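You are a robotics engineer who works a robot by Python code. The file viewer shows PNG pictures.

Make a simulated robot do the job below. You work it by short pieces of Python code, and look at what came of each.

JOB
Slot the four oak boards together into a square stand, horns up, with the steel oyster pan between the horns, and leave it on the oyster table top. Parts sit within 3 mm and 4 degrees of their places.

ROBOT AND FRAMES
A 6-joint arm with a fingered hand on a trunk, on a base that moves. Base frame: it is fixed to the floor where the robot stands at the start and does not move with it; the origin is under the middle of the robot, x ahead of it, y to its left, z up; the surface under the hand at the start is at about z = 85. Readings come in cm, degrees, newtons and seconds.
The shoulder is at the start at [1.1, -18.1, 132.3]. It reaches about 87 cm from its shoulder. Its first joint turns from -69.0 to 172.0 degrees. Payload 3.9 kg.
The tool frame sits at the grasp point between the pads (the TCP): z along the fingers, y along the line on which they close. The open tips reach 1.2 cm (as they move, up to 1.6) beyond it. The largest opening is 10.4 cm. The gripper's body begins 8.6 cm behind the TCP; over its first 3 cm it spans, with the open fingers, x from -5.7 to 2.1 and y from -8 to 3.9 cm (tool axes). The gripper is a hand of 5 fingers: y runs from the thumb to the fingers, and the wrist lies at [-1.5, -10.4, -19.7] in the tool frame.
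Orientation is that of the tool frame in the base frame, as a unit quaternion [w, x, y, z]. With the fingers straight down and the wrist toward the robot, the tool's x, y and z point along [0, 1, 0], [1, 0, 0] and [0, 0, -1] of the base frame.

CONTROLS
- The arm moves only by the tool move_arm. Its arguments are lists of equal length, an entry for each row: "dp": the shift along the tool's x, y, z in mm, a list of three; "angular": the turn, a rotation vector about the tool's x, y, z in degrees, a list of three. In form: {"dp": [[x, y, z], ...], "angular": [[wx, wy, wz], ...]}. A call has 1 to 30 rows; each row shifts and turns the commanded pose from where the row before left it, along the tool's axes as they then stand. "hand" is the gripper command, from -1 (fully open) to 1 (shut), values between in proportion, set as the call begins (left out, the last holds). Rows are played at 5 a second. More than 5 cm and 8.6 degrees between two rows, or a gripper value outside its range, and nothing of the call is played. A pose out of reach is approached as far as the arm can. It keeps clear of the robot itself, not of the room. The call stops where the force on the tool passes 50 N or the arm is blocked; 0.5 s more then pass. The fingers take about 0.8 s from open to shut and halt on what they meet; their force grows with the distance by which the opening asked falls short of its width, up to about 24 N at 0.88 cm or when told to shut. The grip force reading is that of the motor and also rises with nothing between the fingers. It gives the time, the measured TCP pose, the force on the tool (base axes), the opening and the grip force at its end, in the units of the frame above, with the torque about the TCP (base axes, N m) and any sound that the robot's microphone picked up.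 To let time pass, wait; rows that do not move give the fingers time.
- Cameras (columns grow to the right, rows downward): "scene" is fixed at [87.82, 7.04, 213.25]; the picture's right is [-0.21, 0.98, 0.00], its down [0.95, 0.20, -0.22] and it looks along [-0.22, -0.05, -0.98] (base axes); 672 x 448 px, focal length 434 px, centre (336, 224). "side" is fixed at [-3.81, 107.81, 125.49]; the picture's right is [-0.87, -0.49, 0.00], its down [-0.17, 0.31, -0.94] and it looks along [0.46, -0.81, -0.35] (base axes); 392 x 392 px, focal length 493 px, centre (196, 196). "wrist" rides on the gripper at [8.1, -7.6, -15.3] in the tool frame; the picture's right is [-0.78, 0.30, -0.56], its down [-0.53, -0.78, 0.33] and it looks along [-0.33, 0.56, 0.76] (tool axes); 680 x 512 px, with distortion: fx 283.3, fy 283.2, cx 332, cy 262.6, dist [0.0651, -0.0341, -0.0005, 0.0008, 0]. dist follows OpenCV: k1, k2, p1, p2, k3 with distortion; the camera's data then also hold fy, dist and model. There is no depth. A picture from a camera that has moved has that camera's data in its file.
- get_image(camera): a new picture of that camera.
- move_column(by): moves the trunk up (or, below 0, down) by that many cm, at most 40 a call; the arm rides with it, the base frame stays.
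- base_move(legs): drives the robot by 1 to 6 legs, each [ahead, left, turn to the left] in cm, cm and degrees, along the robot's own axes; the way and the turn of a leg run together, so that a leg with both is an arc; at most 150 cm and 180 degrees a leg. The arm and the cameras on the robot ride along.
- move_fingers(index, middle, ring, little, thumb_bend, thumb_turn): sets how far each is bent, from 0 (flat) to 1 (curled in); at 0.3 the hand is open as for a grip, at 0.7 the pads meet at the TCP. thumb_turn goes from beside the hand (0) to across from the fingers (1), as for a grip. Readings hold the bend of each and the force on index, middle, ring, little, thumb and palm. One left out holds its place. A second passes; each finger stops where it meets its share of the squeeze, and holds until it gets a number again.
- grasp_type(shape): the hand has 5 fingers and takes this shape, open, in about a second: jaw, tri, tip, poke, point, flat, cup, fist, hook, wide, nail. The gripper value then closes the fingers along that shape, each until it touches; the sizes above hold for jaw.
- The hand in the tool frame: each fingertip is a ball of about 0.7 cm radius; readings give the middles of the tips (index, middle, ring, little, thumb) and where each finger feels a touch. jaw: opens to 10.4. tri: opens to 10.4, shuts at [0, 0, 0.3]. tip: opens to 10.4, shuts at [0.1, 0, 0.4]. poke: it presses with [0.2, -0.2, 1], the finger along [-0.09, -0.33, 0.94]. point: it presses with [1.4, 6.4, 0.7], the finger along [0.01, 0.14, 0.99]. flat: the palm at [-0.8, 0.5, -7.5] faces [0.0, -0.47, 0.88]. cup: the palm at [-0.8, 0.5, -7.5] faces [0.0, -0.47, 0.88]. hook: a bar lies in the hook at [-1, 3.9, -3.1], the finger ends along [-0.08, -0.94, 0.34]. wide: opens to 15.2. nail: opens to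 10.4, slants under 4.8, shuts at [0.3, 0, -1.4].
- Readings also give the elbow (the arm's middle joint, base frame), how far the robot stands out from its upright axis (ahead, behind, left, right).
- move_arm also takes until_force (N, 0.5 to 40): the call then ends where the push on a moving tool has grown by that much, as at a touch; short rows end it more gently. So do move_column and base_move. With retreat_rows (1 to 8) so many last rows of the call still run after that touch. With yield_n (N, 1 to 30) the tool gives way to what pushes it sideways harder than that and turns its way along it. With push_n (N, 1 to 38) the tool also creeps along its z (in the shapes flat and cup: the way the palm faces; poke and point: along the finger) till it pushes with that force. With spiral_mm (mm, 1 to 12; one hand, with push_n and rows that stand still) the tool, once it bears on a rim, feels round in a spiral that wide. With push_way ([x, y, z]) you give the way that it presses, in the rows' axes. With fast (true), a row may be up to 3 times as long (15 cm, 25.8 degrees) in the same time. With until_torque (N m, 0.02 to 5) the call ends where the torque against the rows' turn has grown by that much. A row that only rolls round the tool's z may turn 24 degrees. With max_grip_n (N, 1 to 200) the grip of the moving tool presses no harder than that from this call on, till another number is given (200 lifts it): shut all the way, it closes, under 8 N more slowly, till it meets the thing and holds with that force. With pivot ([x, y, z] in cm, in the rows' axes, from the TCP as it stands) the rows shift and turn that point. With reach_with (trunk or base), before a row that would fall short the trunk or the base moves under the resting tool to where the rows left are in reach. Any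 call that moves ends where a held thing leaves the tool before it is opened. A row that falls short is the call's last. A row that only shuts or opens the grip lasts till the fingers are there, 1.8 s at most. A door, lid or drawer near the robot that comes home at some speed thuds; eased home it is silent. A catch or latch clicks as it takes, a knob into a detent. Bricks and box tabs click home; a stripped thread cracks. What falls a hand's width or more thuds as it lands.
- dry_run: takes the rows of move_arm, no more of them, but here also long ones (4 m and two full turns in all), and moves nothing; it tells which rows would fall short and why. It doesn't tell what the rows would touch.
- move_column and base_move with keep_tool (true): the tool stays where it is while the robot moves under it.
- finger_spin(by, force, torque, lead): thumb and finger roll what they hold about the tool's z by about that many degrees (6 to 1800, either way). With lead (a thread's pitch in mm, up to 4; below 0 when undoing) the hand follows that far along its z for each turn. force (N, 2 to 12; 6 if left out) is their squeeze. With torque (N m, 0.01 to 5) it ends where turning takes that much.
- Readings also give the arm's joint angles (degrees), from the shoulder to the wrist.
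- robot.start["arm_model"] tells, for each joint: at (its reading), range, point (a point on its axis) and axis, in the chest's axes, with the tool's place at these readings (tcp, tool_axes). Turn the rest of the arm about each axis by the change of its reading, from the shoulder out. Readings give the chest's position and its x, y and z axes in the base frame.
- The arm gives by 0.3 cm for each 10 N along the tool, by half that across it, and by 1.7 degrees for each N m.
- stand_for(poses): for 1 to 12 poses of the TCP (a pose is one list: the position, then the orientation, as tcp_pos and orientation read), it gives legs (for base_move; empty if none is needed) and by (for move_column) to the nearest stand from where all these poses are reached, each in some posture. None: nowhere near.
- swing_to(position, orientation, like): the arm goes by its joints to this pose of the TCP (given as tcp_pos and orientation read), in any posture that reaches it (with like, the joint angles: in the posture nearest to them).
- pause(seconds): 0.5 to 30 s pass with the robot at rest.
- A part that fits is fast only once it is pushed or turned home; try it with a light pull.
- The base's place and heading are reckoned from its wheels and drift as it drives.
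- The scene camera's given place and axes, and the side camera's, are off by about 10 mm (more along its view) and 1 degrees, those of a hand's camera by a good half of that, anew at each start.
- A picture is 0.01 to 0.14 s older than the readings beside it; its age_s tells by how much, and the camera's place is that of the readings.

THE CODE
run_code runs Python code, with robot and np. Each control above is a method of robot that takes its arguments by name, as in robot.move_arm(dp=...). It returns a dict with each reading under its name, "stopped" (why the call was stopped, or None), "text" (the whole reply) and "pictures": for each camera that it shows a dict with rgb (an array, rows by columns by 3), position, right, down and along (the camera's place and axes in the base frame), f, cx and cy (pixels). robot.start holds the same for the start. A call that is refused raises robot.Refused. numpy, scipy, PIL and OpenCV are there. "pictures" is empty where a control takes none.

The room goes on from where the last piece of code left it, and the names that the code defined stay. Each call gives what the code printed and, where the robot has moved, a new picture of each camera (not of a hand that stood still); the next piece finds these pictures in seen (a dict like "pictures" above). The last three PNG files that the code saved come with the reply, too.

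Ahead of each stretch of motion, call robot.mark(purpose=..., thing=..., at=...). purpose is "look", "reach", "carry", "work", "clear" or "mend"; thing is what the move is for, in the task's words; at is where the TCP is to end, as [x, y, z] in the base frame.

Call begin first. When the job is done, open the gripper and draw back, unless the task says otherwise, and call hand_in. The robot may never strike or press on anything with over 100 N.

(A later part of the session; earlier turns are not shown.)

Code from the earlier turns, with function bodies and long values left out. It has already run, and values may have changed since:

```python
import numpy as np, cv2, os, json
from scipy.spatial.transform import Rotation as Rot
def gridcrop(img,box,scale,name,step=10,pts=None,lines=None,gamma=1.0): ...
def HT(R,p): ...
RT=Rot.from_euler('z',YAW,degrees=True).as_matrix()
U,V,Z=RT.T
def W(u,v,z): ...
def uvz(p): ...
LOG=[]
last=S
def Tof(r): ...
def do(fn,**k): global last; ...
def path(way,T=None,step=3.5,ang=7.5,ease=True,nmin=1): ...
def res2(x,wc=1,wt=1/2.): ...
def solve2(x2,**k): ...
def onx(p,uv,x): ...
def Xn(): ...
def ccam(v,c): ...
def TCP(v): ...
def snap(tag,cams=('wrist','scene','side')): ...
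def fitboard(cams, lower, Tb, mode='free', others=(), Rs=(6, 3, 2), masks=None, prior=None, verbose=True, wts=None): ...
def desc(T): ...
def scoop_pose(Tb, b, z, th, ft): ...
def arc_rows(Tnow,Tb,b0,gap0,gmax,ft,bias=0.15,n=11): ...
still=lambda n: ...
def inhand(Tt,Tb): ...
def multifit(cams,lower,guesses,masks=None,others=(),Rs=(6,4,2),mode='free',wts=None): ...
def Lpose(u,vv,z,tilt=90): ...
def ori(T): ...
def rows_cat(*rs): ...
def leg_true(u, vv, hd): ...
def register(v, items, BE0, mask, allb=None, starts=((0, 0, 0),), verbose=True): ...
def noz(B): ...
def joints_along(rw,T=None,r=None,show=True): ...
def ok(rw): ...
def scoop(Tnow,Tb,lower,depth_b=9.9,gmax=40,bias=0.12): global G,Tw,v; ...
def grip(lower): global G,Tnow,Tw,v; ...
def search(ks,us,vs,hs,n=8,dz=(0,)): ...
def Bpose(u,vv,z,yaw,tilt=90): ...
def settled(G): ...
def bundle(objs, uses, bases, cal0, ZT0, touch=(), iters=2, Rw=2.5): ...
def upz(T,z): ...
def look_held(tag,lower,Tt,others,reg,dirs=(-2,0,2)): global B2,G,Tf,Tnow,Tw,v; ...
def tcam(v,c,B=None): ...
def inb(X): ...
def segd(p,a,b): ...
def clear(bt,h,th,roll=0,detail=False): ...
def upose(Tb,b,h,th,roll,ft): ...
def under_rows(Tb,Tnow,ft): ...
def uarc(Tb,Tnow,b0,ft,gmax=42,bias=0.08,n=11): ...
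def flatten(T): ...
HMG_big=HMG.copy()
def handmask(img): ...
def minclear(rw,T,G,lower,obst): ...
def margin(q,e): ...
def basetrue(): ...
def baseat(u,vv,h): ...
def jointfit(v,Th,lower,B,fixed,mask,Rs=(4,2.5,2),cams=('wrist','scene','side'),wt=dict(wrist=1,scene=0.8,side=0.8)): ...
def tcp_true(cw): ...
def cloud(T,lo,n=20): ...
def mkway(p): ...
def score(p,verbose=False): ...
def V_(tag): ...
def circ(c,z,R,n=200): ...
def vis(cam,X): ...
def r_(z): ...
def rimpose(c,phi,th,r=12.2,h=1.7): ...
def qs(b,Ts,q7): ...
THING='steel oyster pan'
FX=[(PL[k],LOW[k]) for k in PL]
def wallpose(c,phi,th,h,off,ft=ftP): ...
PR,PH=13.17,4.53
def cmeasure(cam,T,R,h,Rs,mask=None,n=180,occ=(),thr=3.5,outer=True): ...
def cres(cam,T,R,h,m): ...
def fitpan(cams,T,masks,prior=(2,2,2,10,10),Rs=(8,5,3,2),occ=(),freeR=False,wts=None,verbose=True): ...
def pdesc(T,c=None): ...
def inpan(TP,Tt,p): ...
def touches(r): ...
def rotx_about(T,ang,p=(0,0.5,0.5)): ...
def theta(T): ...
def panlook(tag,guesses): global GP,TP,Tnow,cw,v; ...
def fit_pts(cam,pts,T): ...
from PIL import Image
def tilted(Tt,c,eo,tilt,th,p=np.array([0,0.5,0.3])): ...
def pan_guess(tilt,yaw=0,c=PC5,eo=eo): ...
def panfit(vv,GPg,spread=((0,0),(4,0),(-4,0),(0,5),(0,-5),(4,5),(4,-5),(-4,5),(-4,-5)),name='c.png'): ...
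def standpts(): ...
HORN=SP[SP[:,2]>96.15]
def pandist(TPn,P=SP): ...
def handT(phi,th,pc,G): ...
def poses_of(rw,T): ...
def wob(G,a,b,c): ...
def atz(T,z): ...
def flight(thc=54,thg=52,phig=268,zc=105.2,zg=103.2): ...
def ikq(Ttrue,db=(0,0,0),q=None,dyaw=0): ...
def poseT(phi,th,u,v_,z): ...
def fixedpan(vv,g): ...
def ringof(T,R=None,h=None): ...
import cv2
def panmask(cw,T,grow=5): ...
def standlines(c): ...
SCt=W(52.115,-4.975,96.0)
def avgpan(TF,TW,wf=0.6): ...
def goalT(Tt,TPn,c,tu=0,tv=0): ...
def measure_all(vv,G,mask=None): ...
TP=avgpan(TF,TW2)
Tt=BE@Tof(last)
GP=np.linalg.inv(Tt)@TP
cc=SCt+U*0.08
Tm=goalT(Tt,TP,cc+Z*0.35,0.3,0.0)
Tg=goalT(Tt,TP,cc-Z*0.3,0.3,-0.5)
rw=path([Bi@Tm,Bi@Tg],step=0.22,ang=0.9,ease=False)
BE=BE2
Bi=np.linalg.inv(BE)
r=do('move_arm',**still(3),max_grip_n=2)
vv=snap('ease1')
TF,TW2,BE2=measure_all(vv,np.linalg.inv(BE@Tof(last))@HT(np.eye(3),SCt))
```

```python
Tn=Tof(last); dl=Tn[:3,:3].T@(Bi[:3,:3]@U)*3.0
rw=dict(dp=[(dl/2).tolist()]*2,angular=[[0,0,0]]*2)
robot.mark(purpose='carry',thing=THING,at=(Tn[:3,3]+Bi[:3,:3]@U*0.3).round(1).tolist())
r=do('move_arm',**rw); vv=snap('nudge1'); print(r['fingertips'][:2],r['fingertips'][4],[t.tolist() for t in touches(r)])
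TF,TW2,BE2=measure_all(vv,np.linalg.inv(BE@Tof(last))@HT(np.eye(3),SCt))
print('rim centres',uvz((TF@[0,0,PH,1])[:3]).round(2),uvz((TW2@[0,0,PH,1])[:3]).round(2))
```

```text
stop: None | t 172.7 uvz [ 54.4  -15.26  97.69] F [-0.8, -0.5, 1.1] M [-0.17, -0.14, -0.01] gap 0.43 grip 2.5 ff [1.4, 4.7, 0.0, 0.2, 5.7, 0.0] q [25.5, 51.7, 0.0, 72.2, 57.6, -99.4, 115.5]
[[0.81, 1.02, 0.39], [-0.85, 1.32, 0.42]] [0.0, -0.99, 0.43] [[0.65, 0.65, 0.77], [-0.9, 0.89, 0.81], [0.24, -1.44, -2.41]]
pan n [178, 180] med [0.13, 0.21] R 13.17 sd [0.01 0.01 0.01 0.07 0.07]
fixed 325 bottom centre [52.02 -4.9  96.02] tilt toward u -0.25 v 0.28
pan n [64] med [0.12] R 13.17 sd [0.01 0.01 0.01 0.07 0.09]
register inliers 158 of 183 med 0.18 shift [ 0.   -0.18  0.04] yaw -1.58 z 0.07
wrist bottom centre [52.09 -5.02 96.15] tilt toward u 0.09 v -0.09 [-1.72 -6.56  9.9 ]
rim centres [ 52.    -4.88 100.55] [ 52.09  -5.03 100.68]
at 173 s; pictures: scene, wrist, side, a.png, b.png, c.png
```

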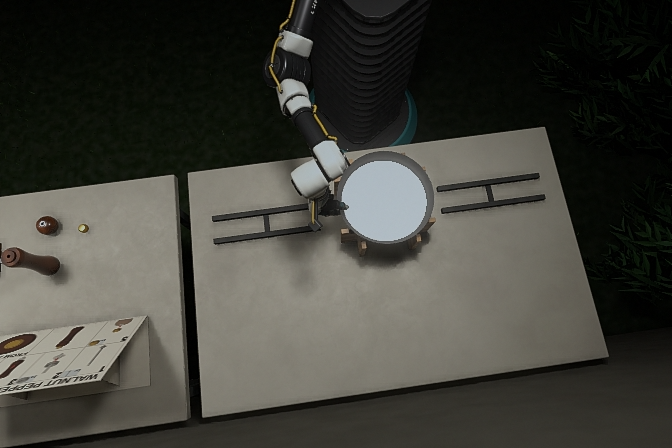

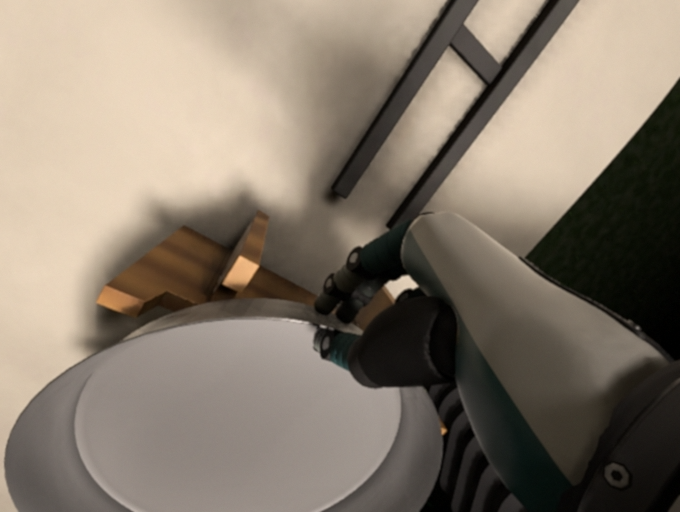

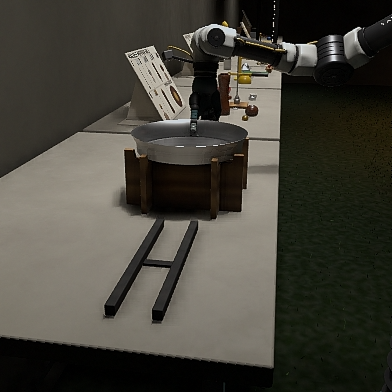

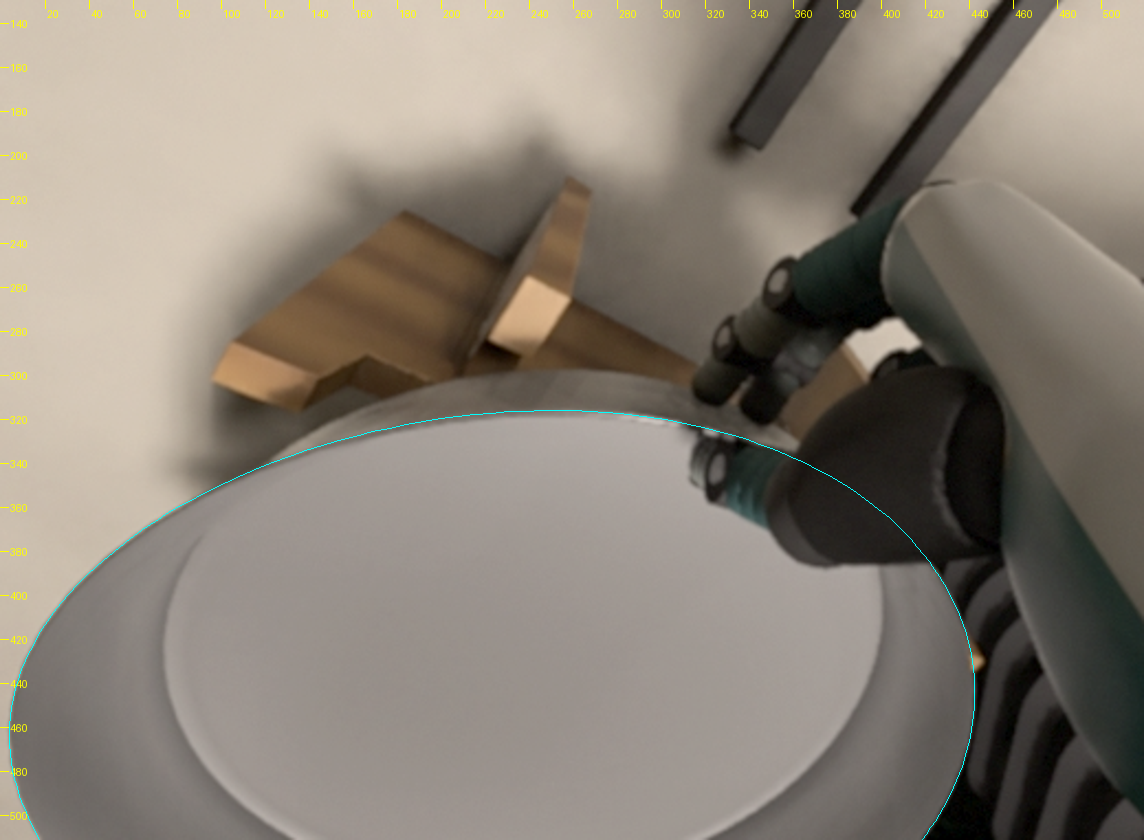

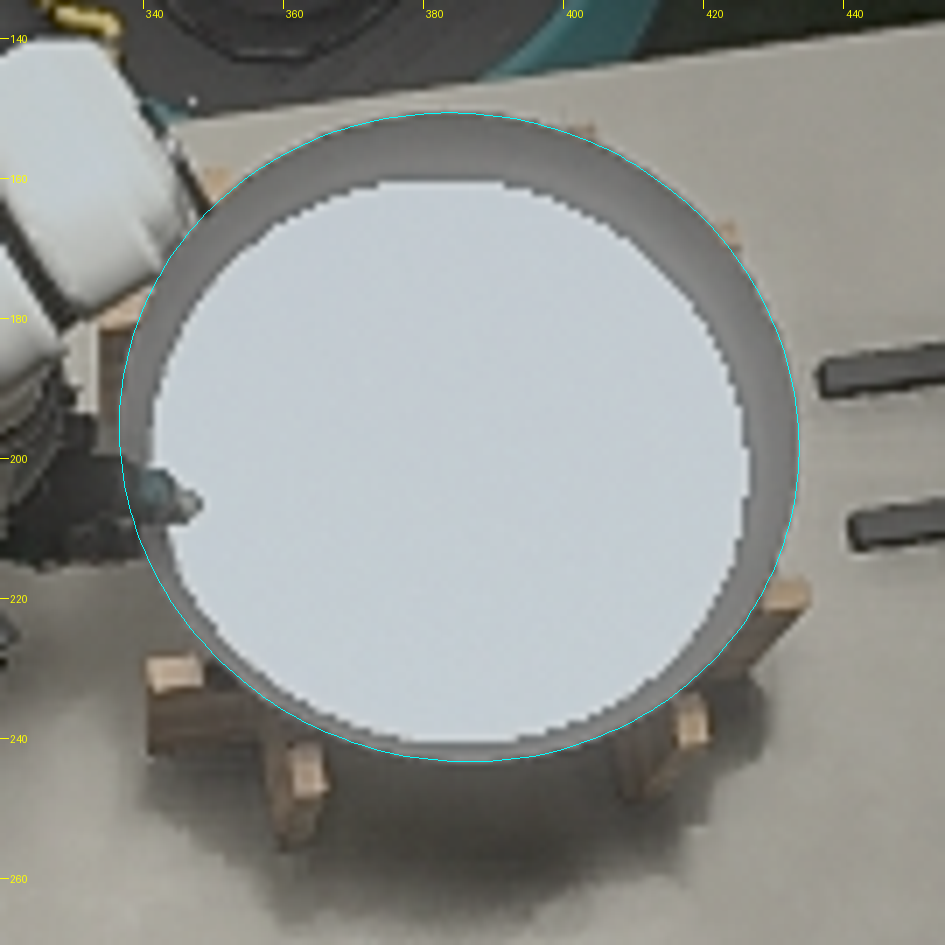

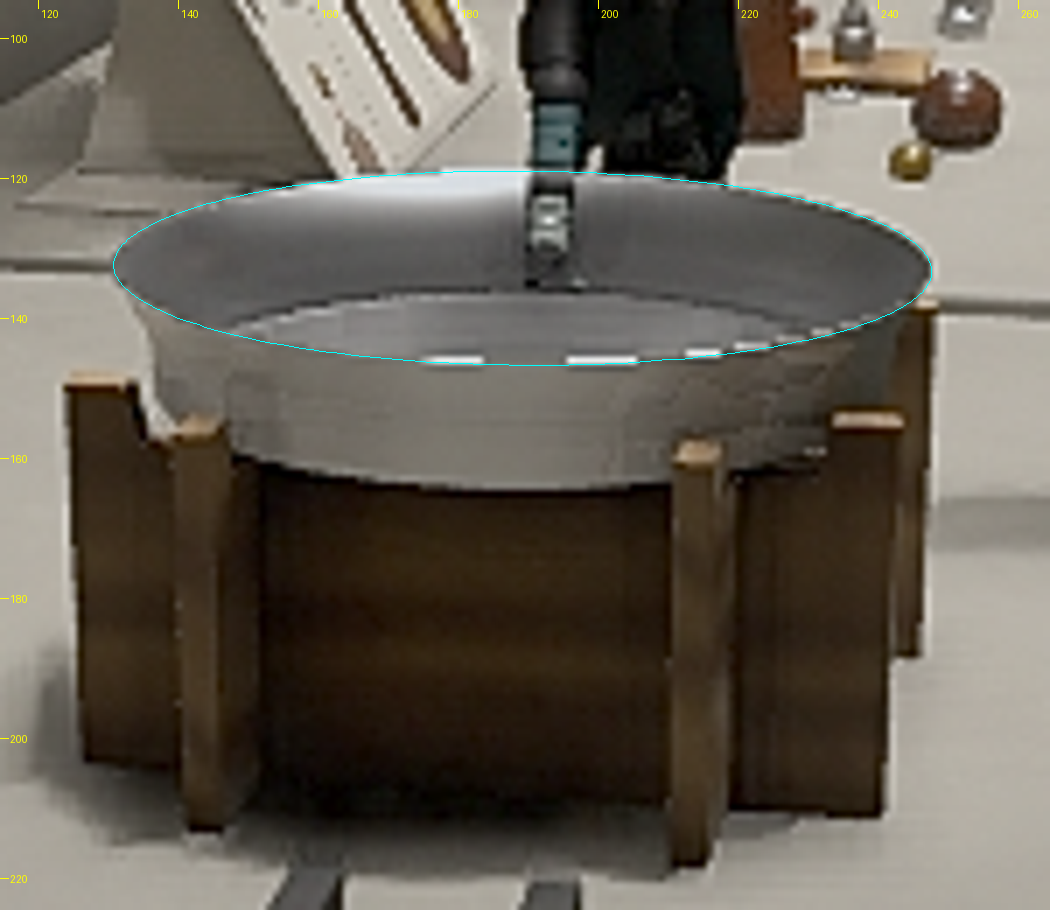

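```python
seenb=set()
for fn,k,r in LOG:
    if r.get('shape')=='tri':
        key=round(r['finger_gap']*2)/2
        if key not in seenb: seenb.add(key); print(r['finger_gap'],r['bend'],r['fingertips'])
Tt=BE@Tof(last); TPe=HT(np.eye(3),SCt)
print([tuple(map(float,inpan(TPe,Tt,p))) for p in np.array(last['fingertips'])], theta(Tt), uvz(Tt[:3,3]))
```

```text
10.19 [0.31, 0.3, 0.92, 0.92, 0.3, 0.97] [[0.81, 5.8, 0.26], [-0.87, 5.92, 0.37], [-2.57, -0.72, -5.07], [-3.56, -0.93, -5.55], [0.01, -5.92, 0.21]]
3.52 [0.56, 0.57, 0.95, 0.96, 0.56, 1.0] [[1.0, 2.42, 0.43], [-0.93, 2.41, 0.44], [-2.57, -0.69, -5.54], [-3.59, -0.77, -6.23], [-0.01, -2.52, 0.31]]
1.81 [0.63, 0.63, 1.0, 1.0, 0.67, 1.0] [[0.71, 1.66, 0.3], [-0.86, 1.71, 0.34], [-2.55, -0.51, -6.49], [-3.62, -0.66, -6.96], [0.09, -0.46, -0.06]]
1.68 [0.63, 0.64, 1.0, 1.0, 0.68, 1.0] [[0.88, 1.69, 0.33], [-0.92, 1.8, 0.21], [-2.59, -0.37, -6.56], [-3.62, -0.66, -6.96], [0.22, -0.51, 0.02]]
5.0 [0.5, 0.51, 0.95, 0.96, 0.51, 1.0] [[0.91, 3.26, 0.42], [-0.8, 3.23, 0.41], [-2.46, -0.66, -5.54], [-3.66, -0.81, -6.21], [-0.02, -3.36, 0.35]]
0.07 [0.68, 0.67, 0.97, 0.98, 0.7, 1.0] [[0.87, 0.75, 0.39], [-0.81, 1.14, 0.34], [-2.54, -0.6, -5.76], [-3.67, -0.64, -6.51], [-0.07, -0.79, 0.32]]
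0.37 [0.68, 0.68, 1.0, 1.0, 0.71, 1.0] [[0.79, 0.84, 0.4], [-0.96, 1.01, 0.27], [-2.5, -0.35, -6.52], [-3.72, -0.61, -7.01], [0.07, -0.4, 0.22]]
[(12.38, 0.69), (12.32, 0.46), (15.79, 6.17), (16.42, 6.65), (10.9, 2.18)] 41.38306823135875 [ 53.07809357 -16.79875694  97.71788476]
at 173 s; pictures: none, as the robot has not moved
```

```python
Tt=BE@Tof(last)
eo2=Tt[:3,3]-SCt; eo2[2]=0; eo2/=np.linalg.norm(eo2)
Ta=Tt.copy(); Ta[:3,3]+=eo2*1.2+Z*3.2
Tb=Tt.copy(); Tb[:3,3]+=eo2*5.5+Z*8.0-U*1.0
Tc_=poseT(264,38,49.0,-30.5,109.5)
rw=rows_cat(still(2),path([Bi@Ta,Bi@Tb,Bi@Tc_],step=2.6,ang=5)); print(len(rw['dp'])); J=joints_along(rw); good=ok(rw)
tips=np.array([[0.81,5.8,0.26],[-0.87,5.92,0.37],[-2.57,-0.72,-5.07],[-3.56,-0.93,-5.55],[0.01,-5.92,0.21]])
for T in poses_of(rw,Tof(last)): print([tuple(map(float,np.round(inpan(TPe,BE@T,p),1))) for p in tips[[1,2,4]]])
if good and J[:,1].max()<66:
    robot.mark(purpose='clear',thing=THING,at=(Bi@Tc_)[:3,3].round(1).tolist())
    r=do('move_arm',**rw,hand=-1); vv=snap('final')
else: print('not run')
```

```text
12
q min [ -15.   52.   72.   58. -104.  109.] max [ 27. 101.  77. 118. -74. 117.] end [-15. 101.  74. 118. -74. 110.]
NOT OK: would fall short: row 10, 11, 12 (row 10: the arm can't take that pose from this posture; short by 0.5 cm and 0.0 degrees; the last pose is in reach with the trunk moved by -15.0 cm; with reach_with the robot looks for a place from which the rows are in reach)
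[(15.4, -3.0), (15.1, 5.6), (7.9, 6.0)]
[(15.4, -3.0), (15.1, 5.6), (7.9, 6.0)]
[(15.6, -2.1), (15.3, 6.5), (8.1, 6.8)]
[(16.2, -0.4), (15.9, 8.2), (8.7, 8.5)]
[(17.4, 1.6), (17.1, 10.2), (9.9, 10.6)]
[(19.1, 3.5), (18.7, 12.1), (11.5, 12.4)]
[(20.8, 5.0), (20.5, 13.6), (13.2, 14.0)]
[(22.6, 6.2), (22.4, 14.8), (15.0, 15.2)]
[(24.5, 7.2), (24.5, 15.8), (17.0, 16.4)]
[(26.6, 8.0), (26.7, 16.6), (19.2, 17.3)]
[(28.3, 8.5), (28.5, 17.0), (21.0, 17.8)]
[(29.1, 8.6), (29.4, 17.2), (21.9, 18.0)]
not run
at 173 s; pictures: scene, wrist, side
```

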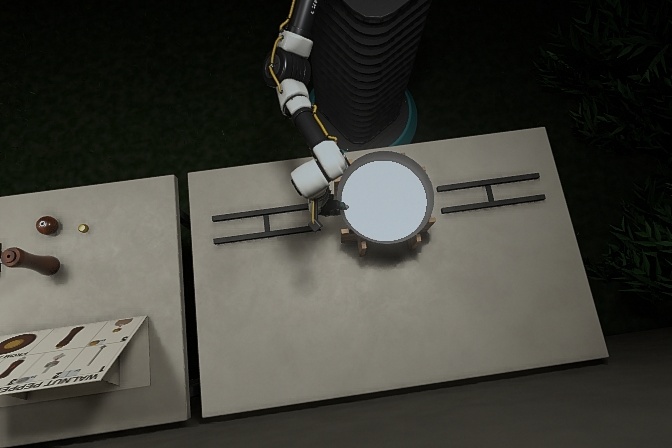

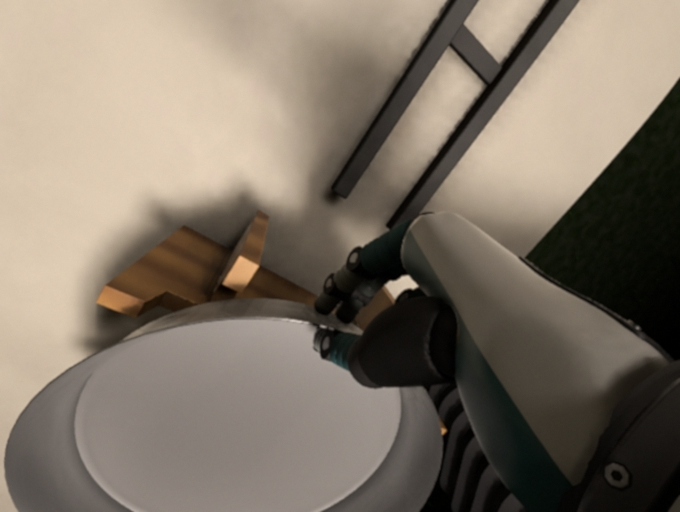

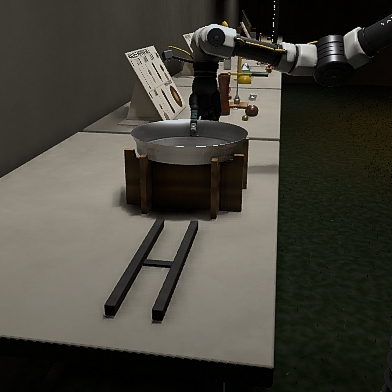

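```python
hd=np.degrees(np.arctan2(*(RT.T@-Tt[:3,2])[[1,0]]))%360; print(hd)
for (u_,v_,z_,th,ph) in ((53,-21,116,30,270),(53,-21,118,26,270),(51,-20,118,24,265),(54,-22,118,28,275)):
    Tb=rotx_about(Tt,3,(0,0,0)); Tb[:3,3]+=eo2*2.8+Z*9.0
    Tc_=poseT(ph,th,u_,v_,z_)
    rw=rows_cat(still(2),path([Bi@Ta,Bi@Tb,Bi@Tc_],step=3.0,ang=5)); print(len(rw['dp']),ok(rw)); J=joints_along(rw)
```

```text
266.6991524507598
11 True
q min [  26.   52.   69.   58. -113.  113.] max [ 41.  66.  74.  78. -99. 117.] end [  41.   66.   69.   78. -113.  113.]
11 True
q min [  26.   52.   67.   58. -114.  113.] max [ 43.  67.  74.  81. -99. 117.] end [  43.   67.   67.   81. -114.  113.]
11 True
q min [  15.   52.   72.   58. -105.  116.] max [ 29.  87.  79. 109. -90. 122.] end [ 15.  87.  79. 109. -90. 121.]
NOT OK: would fall short: row 10 (row 10: joint 5 at its end (1 is at the shoulder); short by 2.4 cm and 3.0 degrees; another posture of the arm reaches the last pose; with reach_with the robot looks for a place from which the rows are in reach)
11 False
q min [  26.   52.   54.   58. -122.   98.] max [ 58.  63.  74.  71. -99. 117.] end [  58.   59.   54.   61. -122.   98.]
at 173 s; pictures: scene, wrist, side
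```

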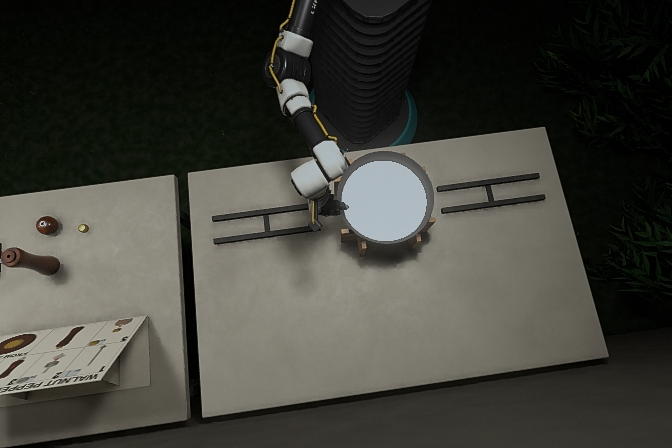

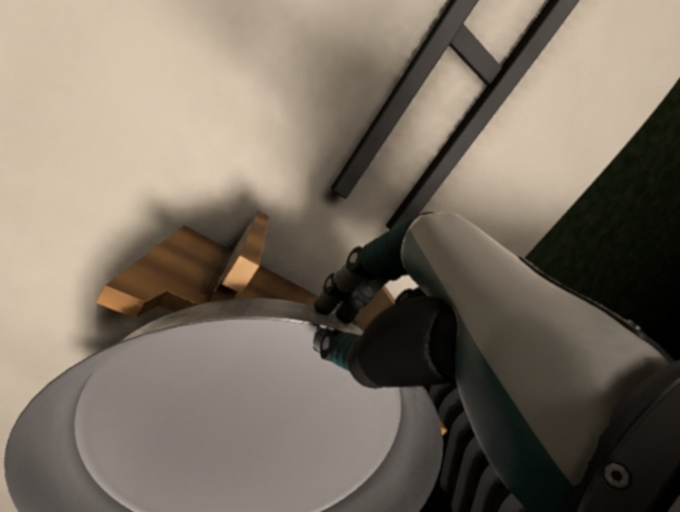

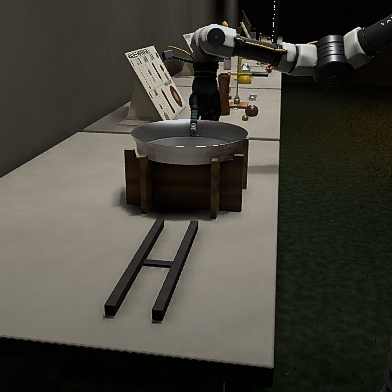

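```python
Tb=rotx_about(Tt,4,(0,0,0)); Tb[:3,3]+=eo2*2.8+Z*9.0
Tc_=poseT(268,28,53,-20.8,116.0)
rw=rows_cat(still(2),path([Bi@Ta,Bi@Tb,Bi@Tc_],step=3.0,ang=5)); assert ok(rw); J=joints_along(rw)
assert J[:,4].min()>-114 and J[:,1].max()<75
for T in poses_of(rw,Tof(last)): print([tuple(map(float,np.round(inpan(TPe,BE@T,p),1))) for p in tips[[1,2,4]]])
robot.mark(purpose='clear',thing=THING,at=(Bi@Tc_)[:3,3].round(1).tolist())
r=do('move_arm',**rw,hand=-1); vv=snap('final'); print(r['text'][-400:])
TF=fixedpan(vv,HT(np.eye(3),SCt)); print('rim centre',uvz((TF@[0,0,PH,1])[:3]).round(2))
cs=ccam(vv,'scene'); gridcrop(vv['scene']['rgb'],(320,135,455,270),7,'b.png',20,lines=vis(cs,ringof(TF)),gamma=0.7)
cs=ccam(vv,'side'); gridcrop(vv['side']['rgb'],(115,95,265,225),7,'c.png',20,lines=vis(cs,ringof(TF)),gamma=0.6)
```

```text
q min [  26.   52.   71.   58. -109.  116.] max [ 37.  69.  74.  83. -99. 117.] end [  37.   69.   71.   83. -109.  116.]
[(15.4, -3.0), (15.1, 5.6), (7.9, 6.0)]
[(15.4, -3.0), (15.1, 5.6), (7.9, 6.0)]
[(15.7, -2.1), (15.4, 6.5), (8.2, 6.9)]
[(16.4, -0.3), (16.1, 8.3), (8.9, 8.7)]
[(17.1, 2.1), (17.0, 10.7), (9.8, 11.3)]
[(17.6, 4.6), (17.8, 13.2), (10.6, 13.9)]
[(18.0, 7.0), (18.4, 15.6), (11.3, 16.6)]
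[(18.1, 9.4), (19.0, 18.0), (11.9, 19.4)]
[(18.2, 11.8), (19.5, 20.4), (12.4, 22.1)]
[(18.3, 13.7), (19.8, 22.2), (12.8, 24.2)]
[(18.2, 14.6), (20.0, 23.0), (12.9, 25.1)]
stop: None | t 177.8 uvz [ 54.51 -18.78 115.77] F [-0.1, -0.1, 0.1] M [-0.02, -0.01, -0.02] gap 10.21 grip 0.1 ff [0.0, 0.1, 0.0, 0.1, 0.1, 0.0] q [37.1, 68.0, 0.0, 71.3, 82.0, -109.3, 116.1]
21]]
joint angles: [37.1, 68.0, 0.0, 71.3, 82.0, -109.3, 116.1]
elbow: [31.75, -21.22, 124.08]
joints allow a turn about the tool's z of: [0.0, -10.0]
trunk travel left (down, up): [-42.5, 3.2]
robot x, y, heading: [-14.49, -1.97, 55.3]
stands out: [46.5, 32.3, 28.4, 71.7]
chest position: [-15.6, -4.91, 132.24]
chest axes: [[0.571, 0.8209, -0.0038], [-0.8209, 0.571, 0.0046], [0.0059, 0.0005, 1.0]]
pan n [180, 180] med [0.13, 0.2] R 13.17 sd [0.01 0.01 0.01 0.07 0.07]
fixed 326 bottom centre [52.04 -4.9  96.02] tilt toward u -0.30 v 0.24
rim centre [ 52.02  -4.88 100.55]
at 178 s; pictures: scene, wrist, side, b.png, c.png
```

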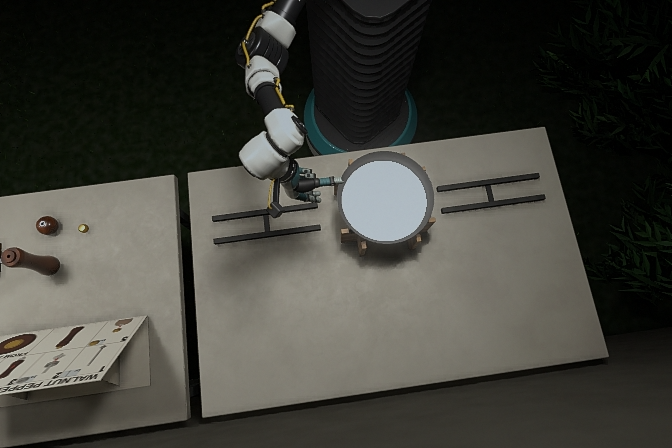

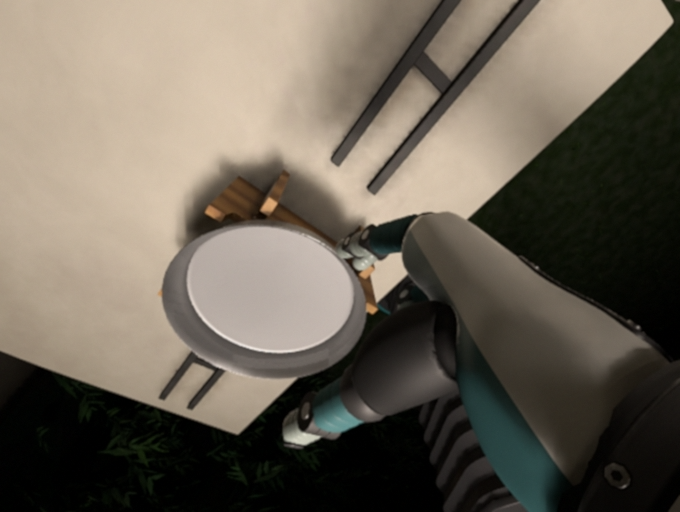

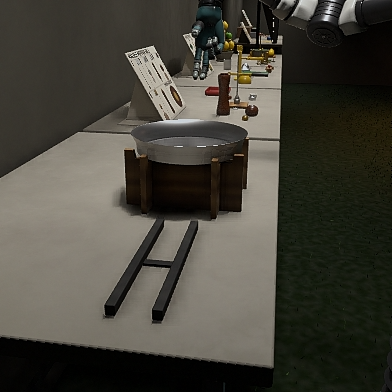

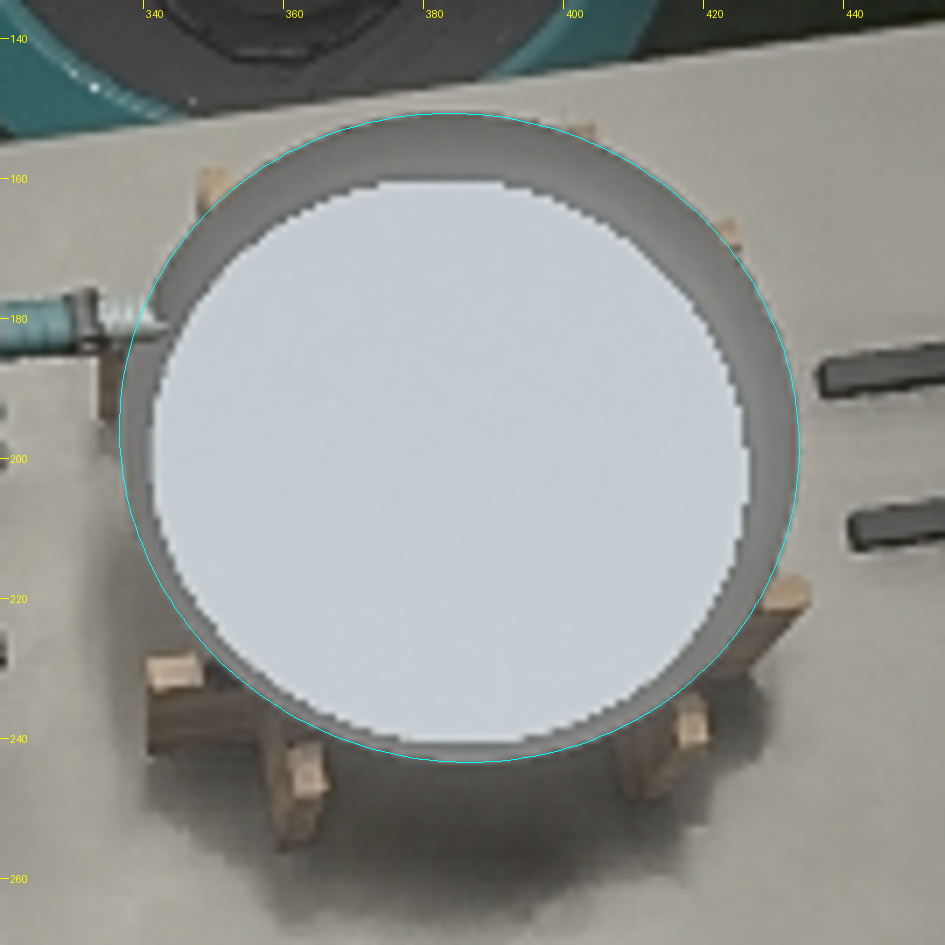

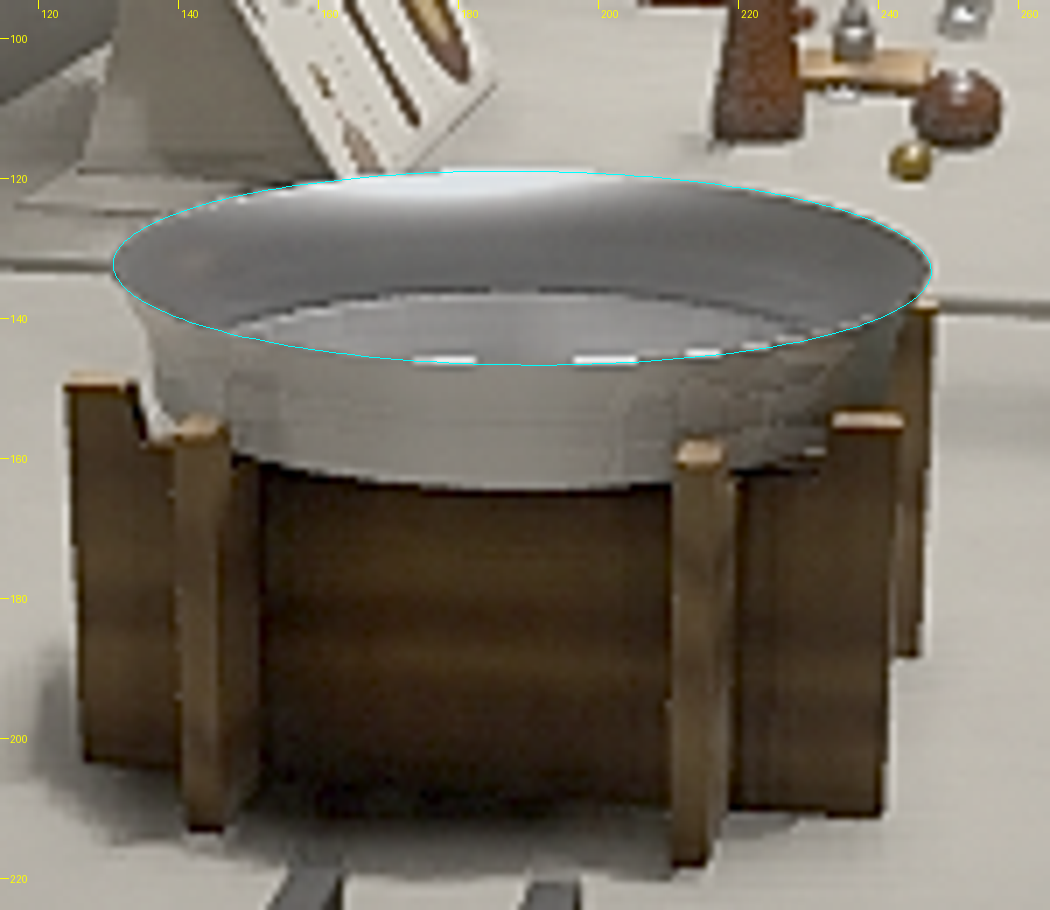

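```python
vv=V_('final'); Tn=TCP(vv); cw=tcam(vv,'wrist',BE)
hm=np.zeros((512,680),np.uint8); cv2.fillPoly(hm,[np.array([(332,232),(420,200),(680,330),(680,512),(410,512),(275,455),(280,405),(345,365),(378,312),(372,285),(335,265)])],1)
TW,ms=fitpan([cw],TF,[hm],occ=()); GW=np.linalg.inv(BE@Tn)@TW
B2=register(vv,FX,BE,((panmask(cw,TW,4)>0)|(hm>0)).astype(np.uint8),starts=((0,0,0),(0.3,0,0),(-0.3,0,0),(0,0.3,0),(0,-0.3,0)))
TW2=B2@Tn@GW; print('wrist: offset from stand middle',pdesc(TW2,SCt))
print('fixed: offset from stand middle',pdesc(TF,W(52.06,-5.0,96.0)))
s0=robot.start['pictures']['scene']['rgb']; s1=vv['scene']['rgb']
g=lambda a:(np.clip((a/255)**0.7,0,1)*255).astype(np.uint8)
Image.fromarray(np.vstack([g(s0[100:440]),g(s1[100:440])])).resize((1176,1190),Image.LANCZOS).save('a.png')
a=V_('air1')['side']['rgb'].astype(int); b=vv['side']['rgb'].astype(int)
Image.fromarray(np.hstack([g(a[135:230,110:265]),g(b[135:230,110:265])])).resize((1395,428),Image.LANCZOS).save('b.png')
```

```text
pan n [163] med [0.29] R 13.17 sd [0.02 0.02 0.02 0.13 0.1 ]
register inliers 131 of 165 med 0.2 shift [-0.14 -0.12 -0.09] yaw -1.72 z -0.07
wrist: offset from stand middle bottom centre [-0.01  0.07  0.03] tilt toward u 0.24 v -0.46
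fixed: offset from stand middle bottom centre [-0.02  0.1   0.02] tilt toward u -0.30 v 0.24
at 178 s; pictures: a.png, b.png
```

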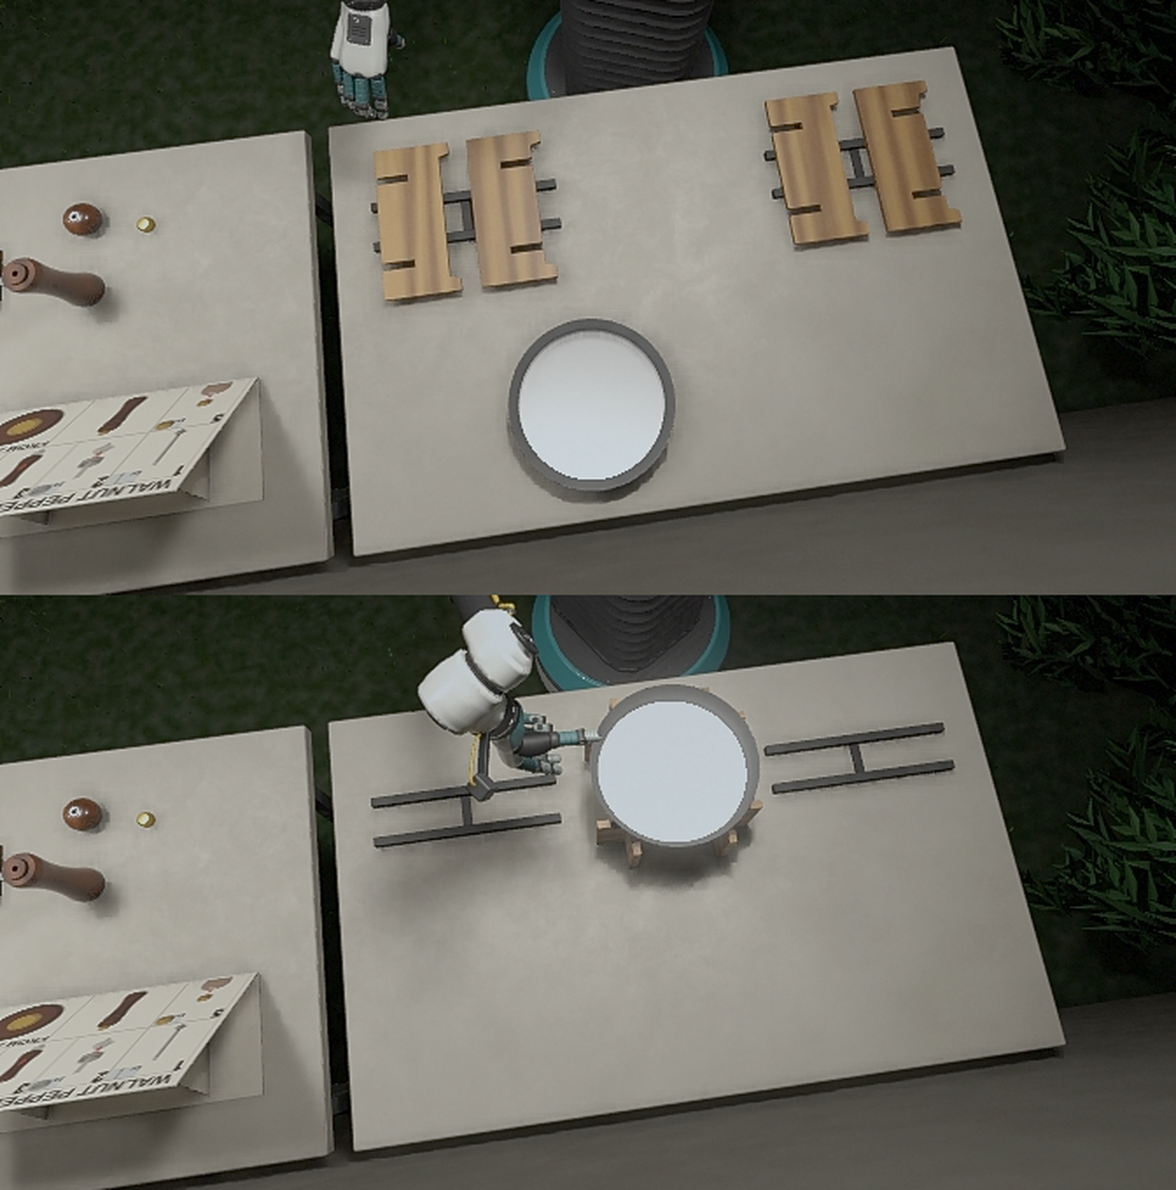

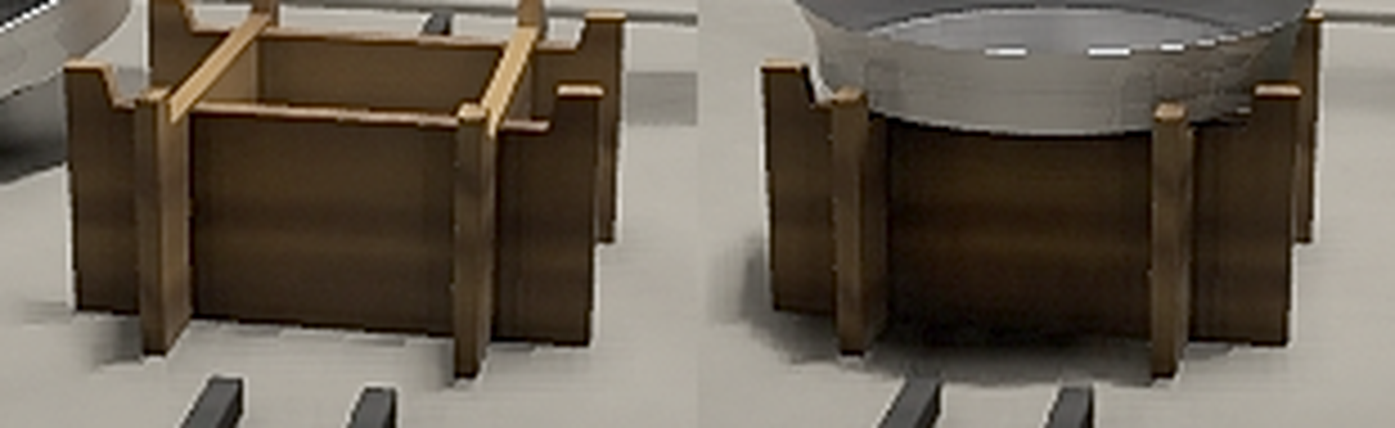

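Request:
hand_in()

```text
Handed in.
```

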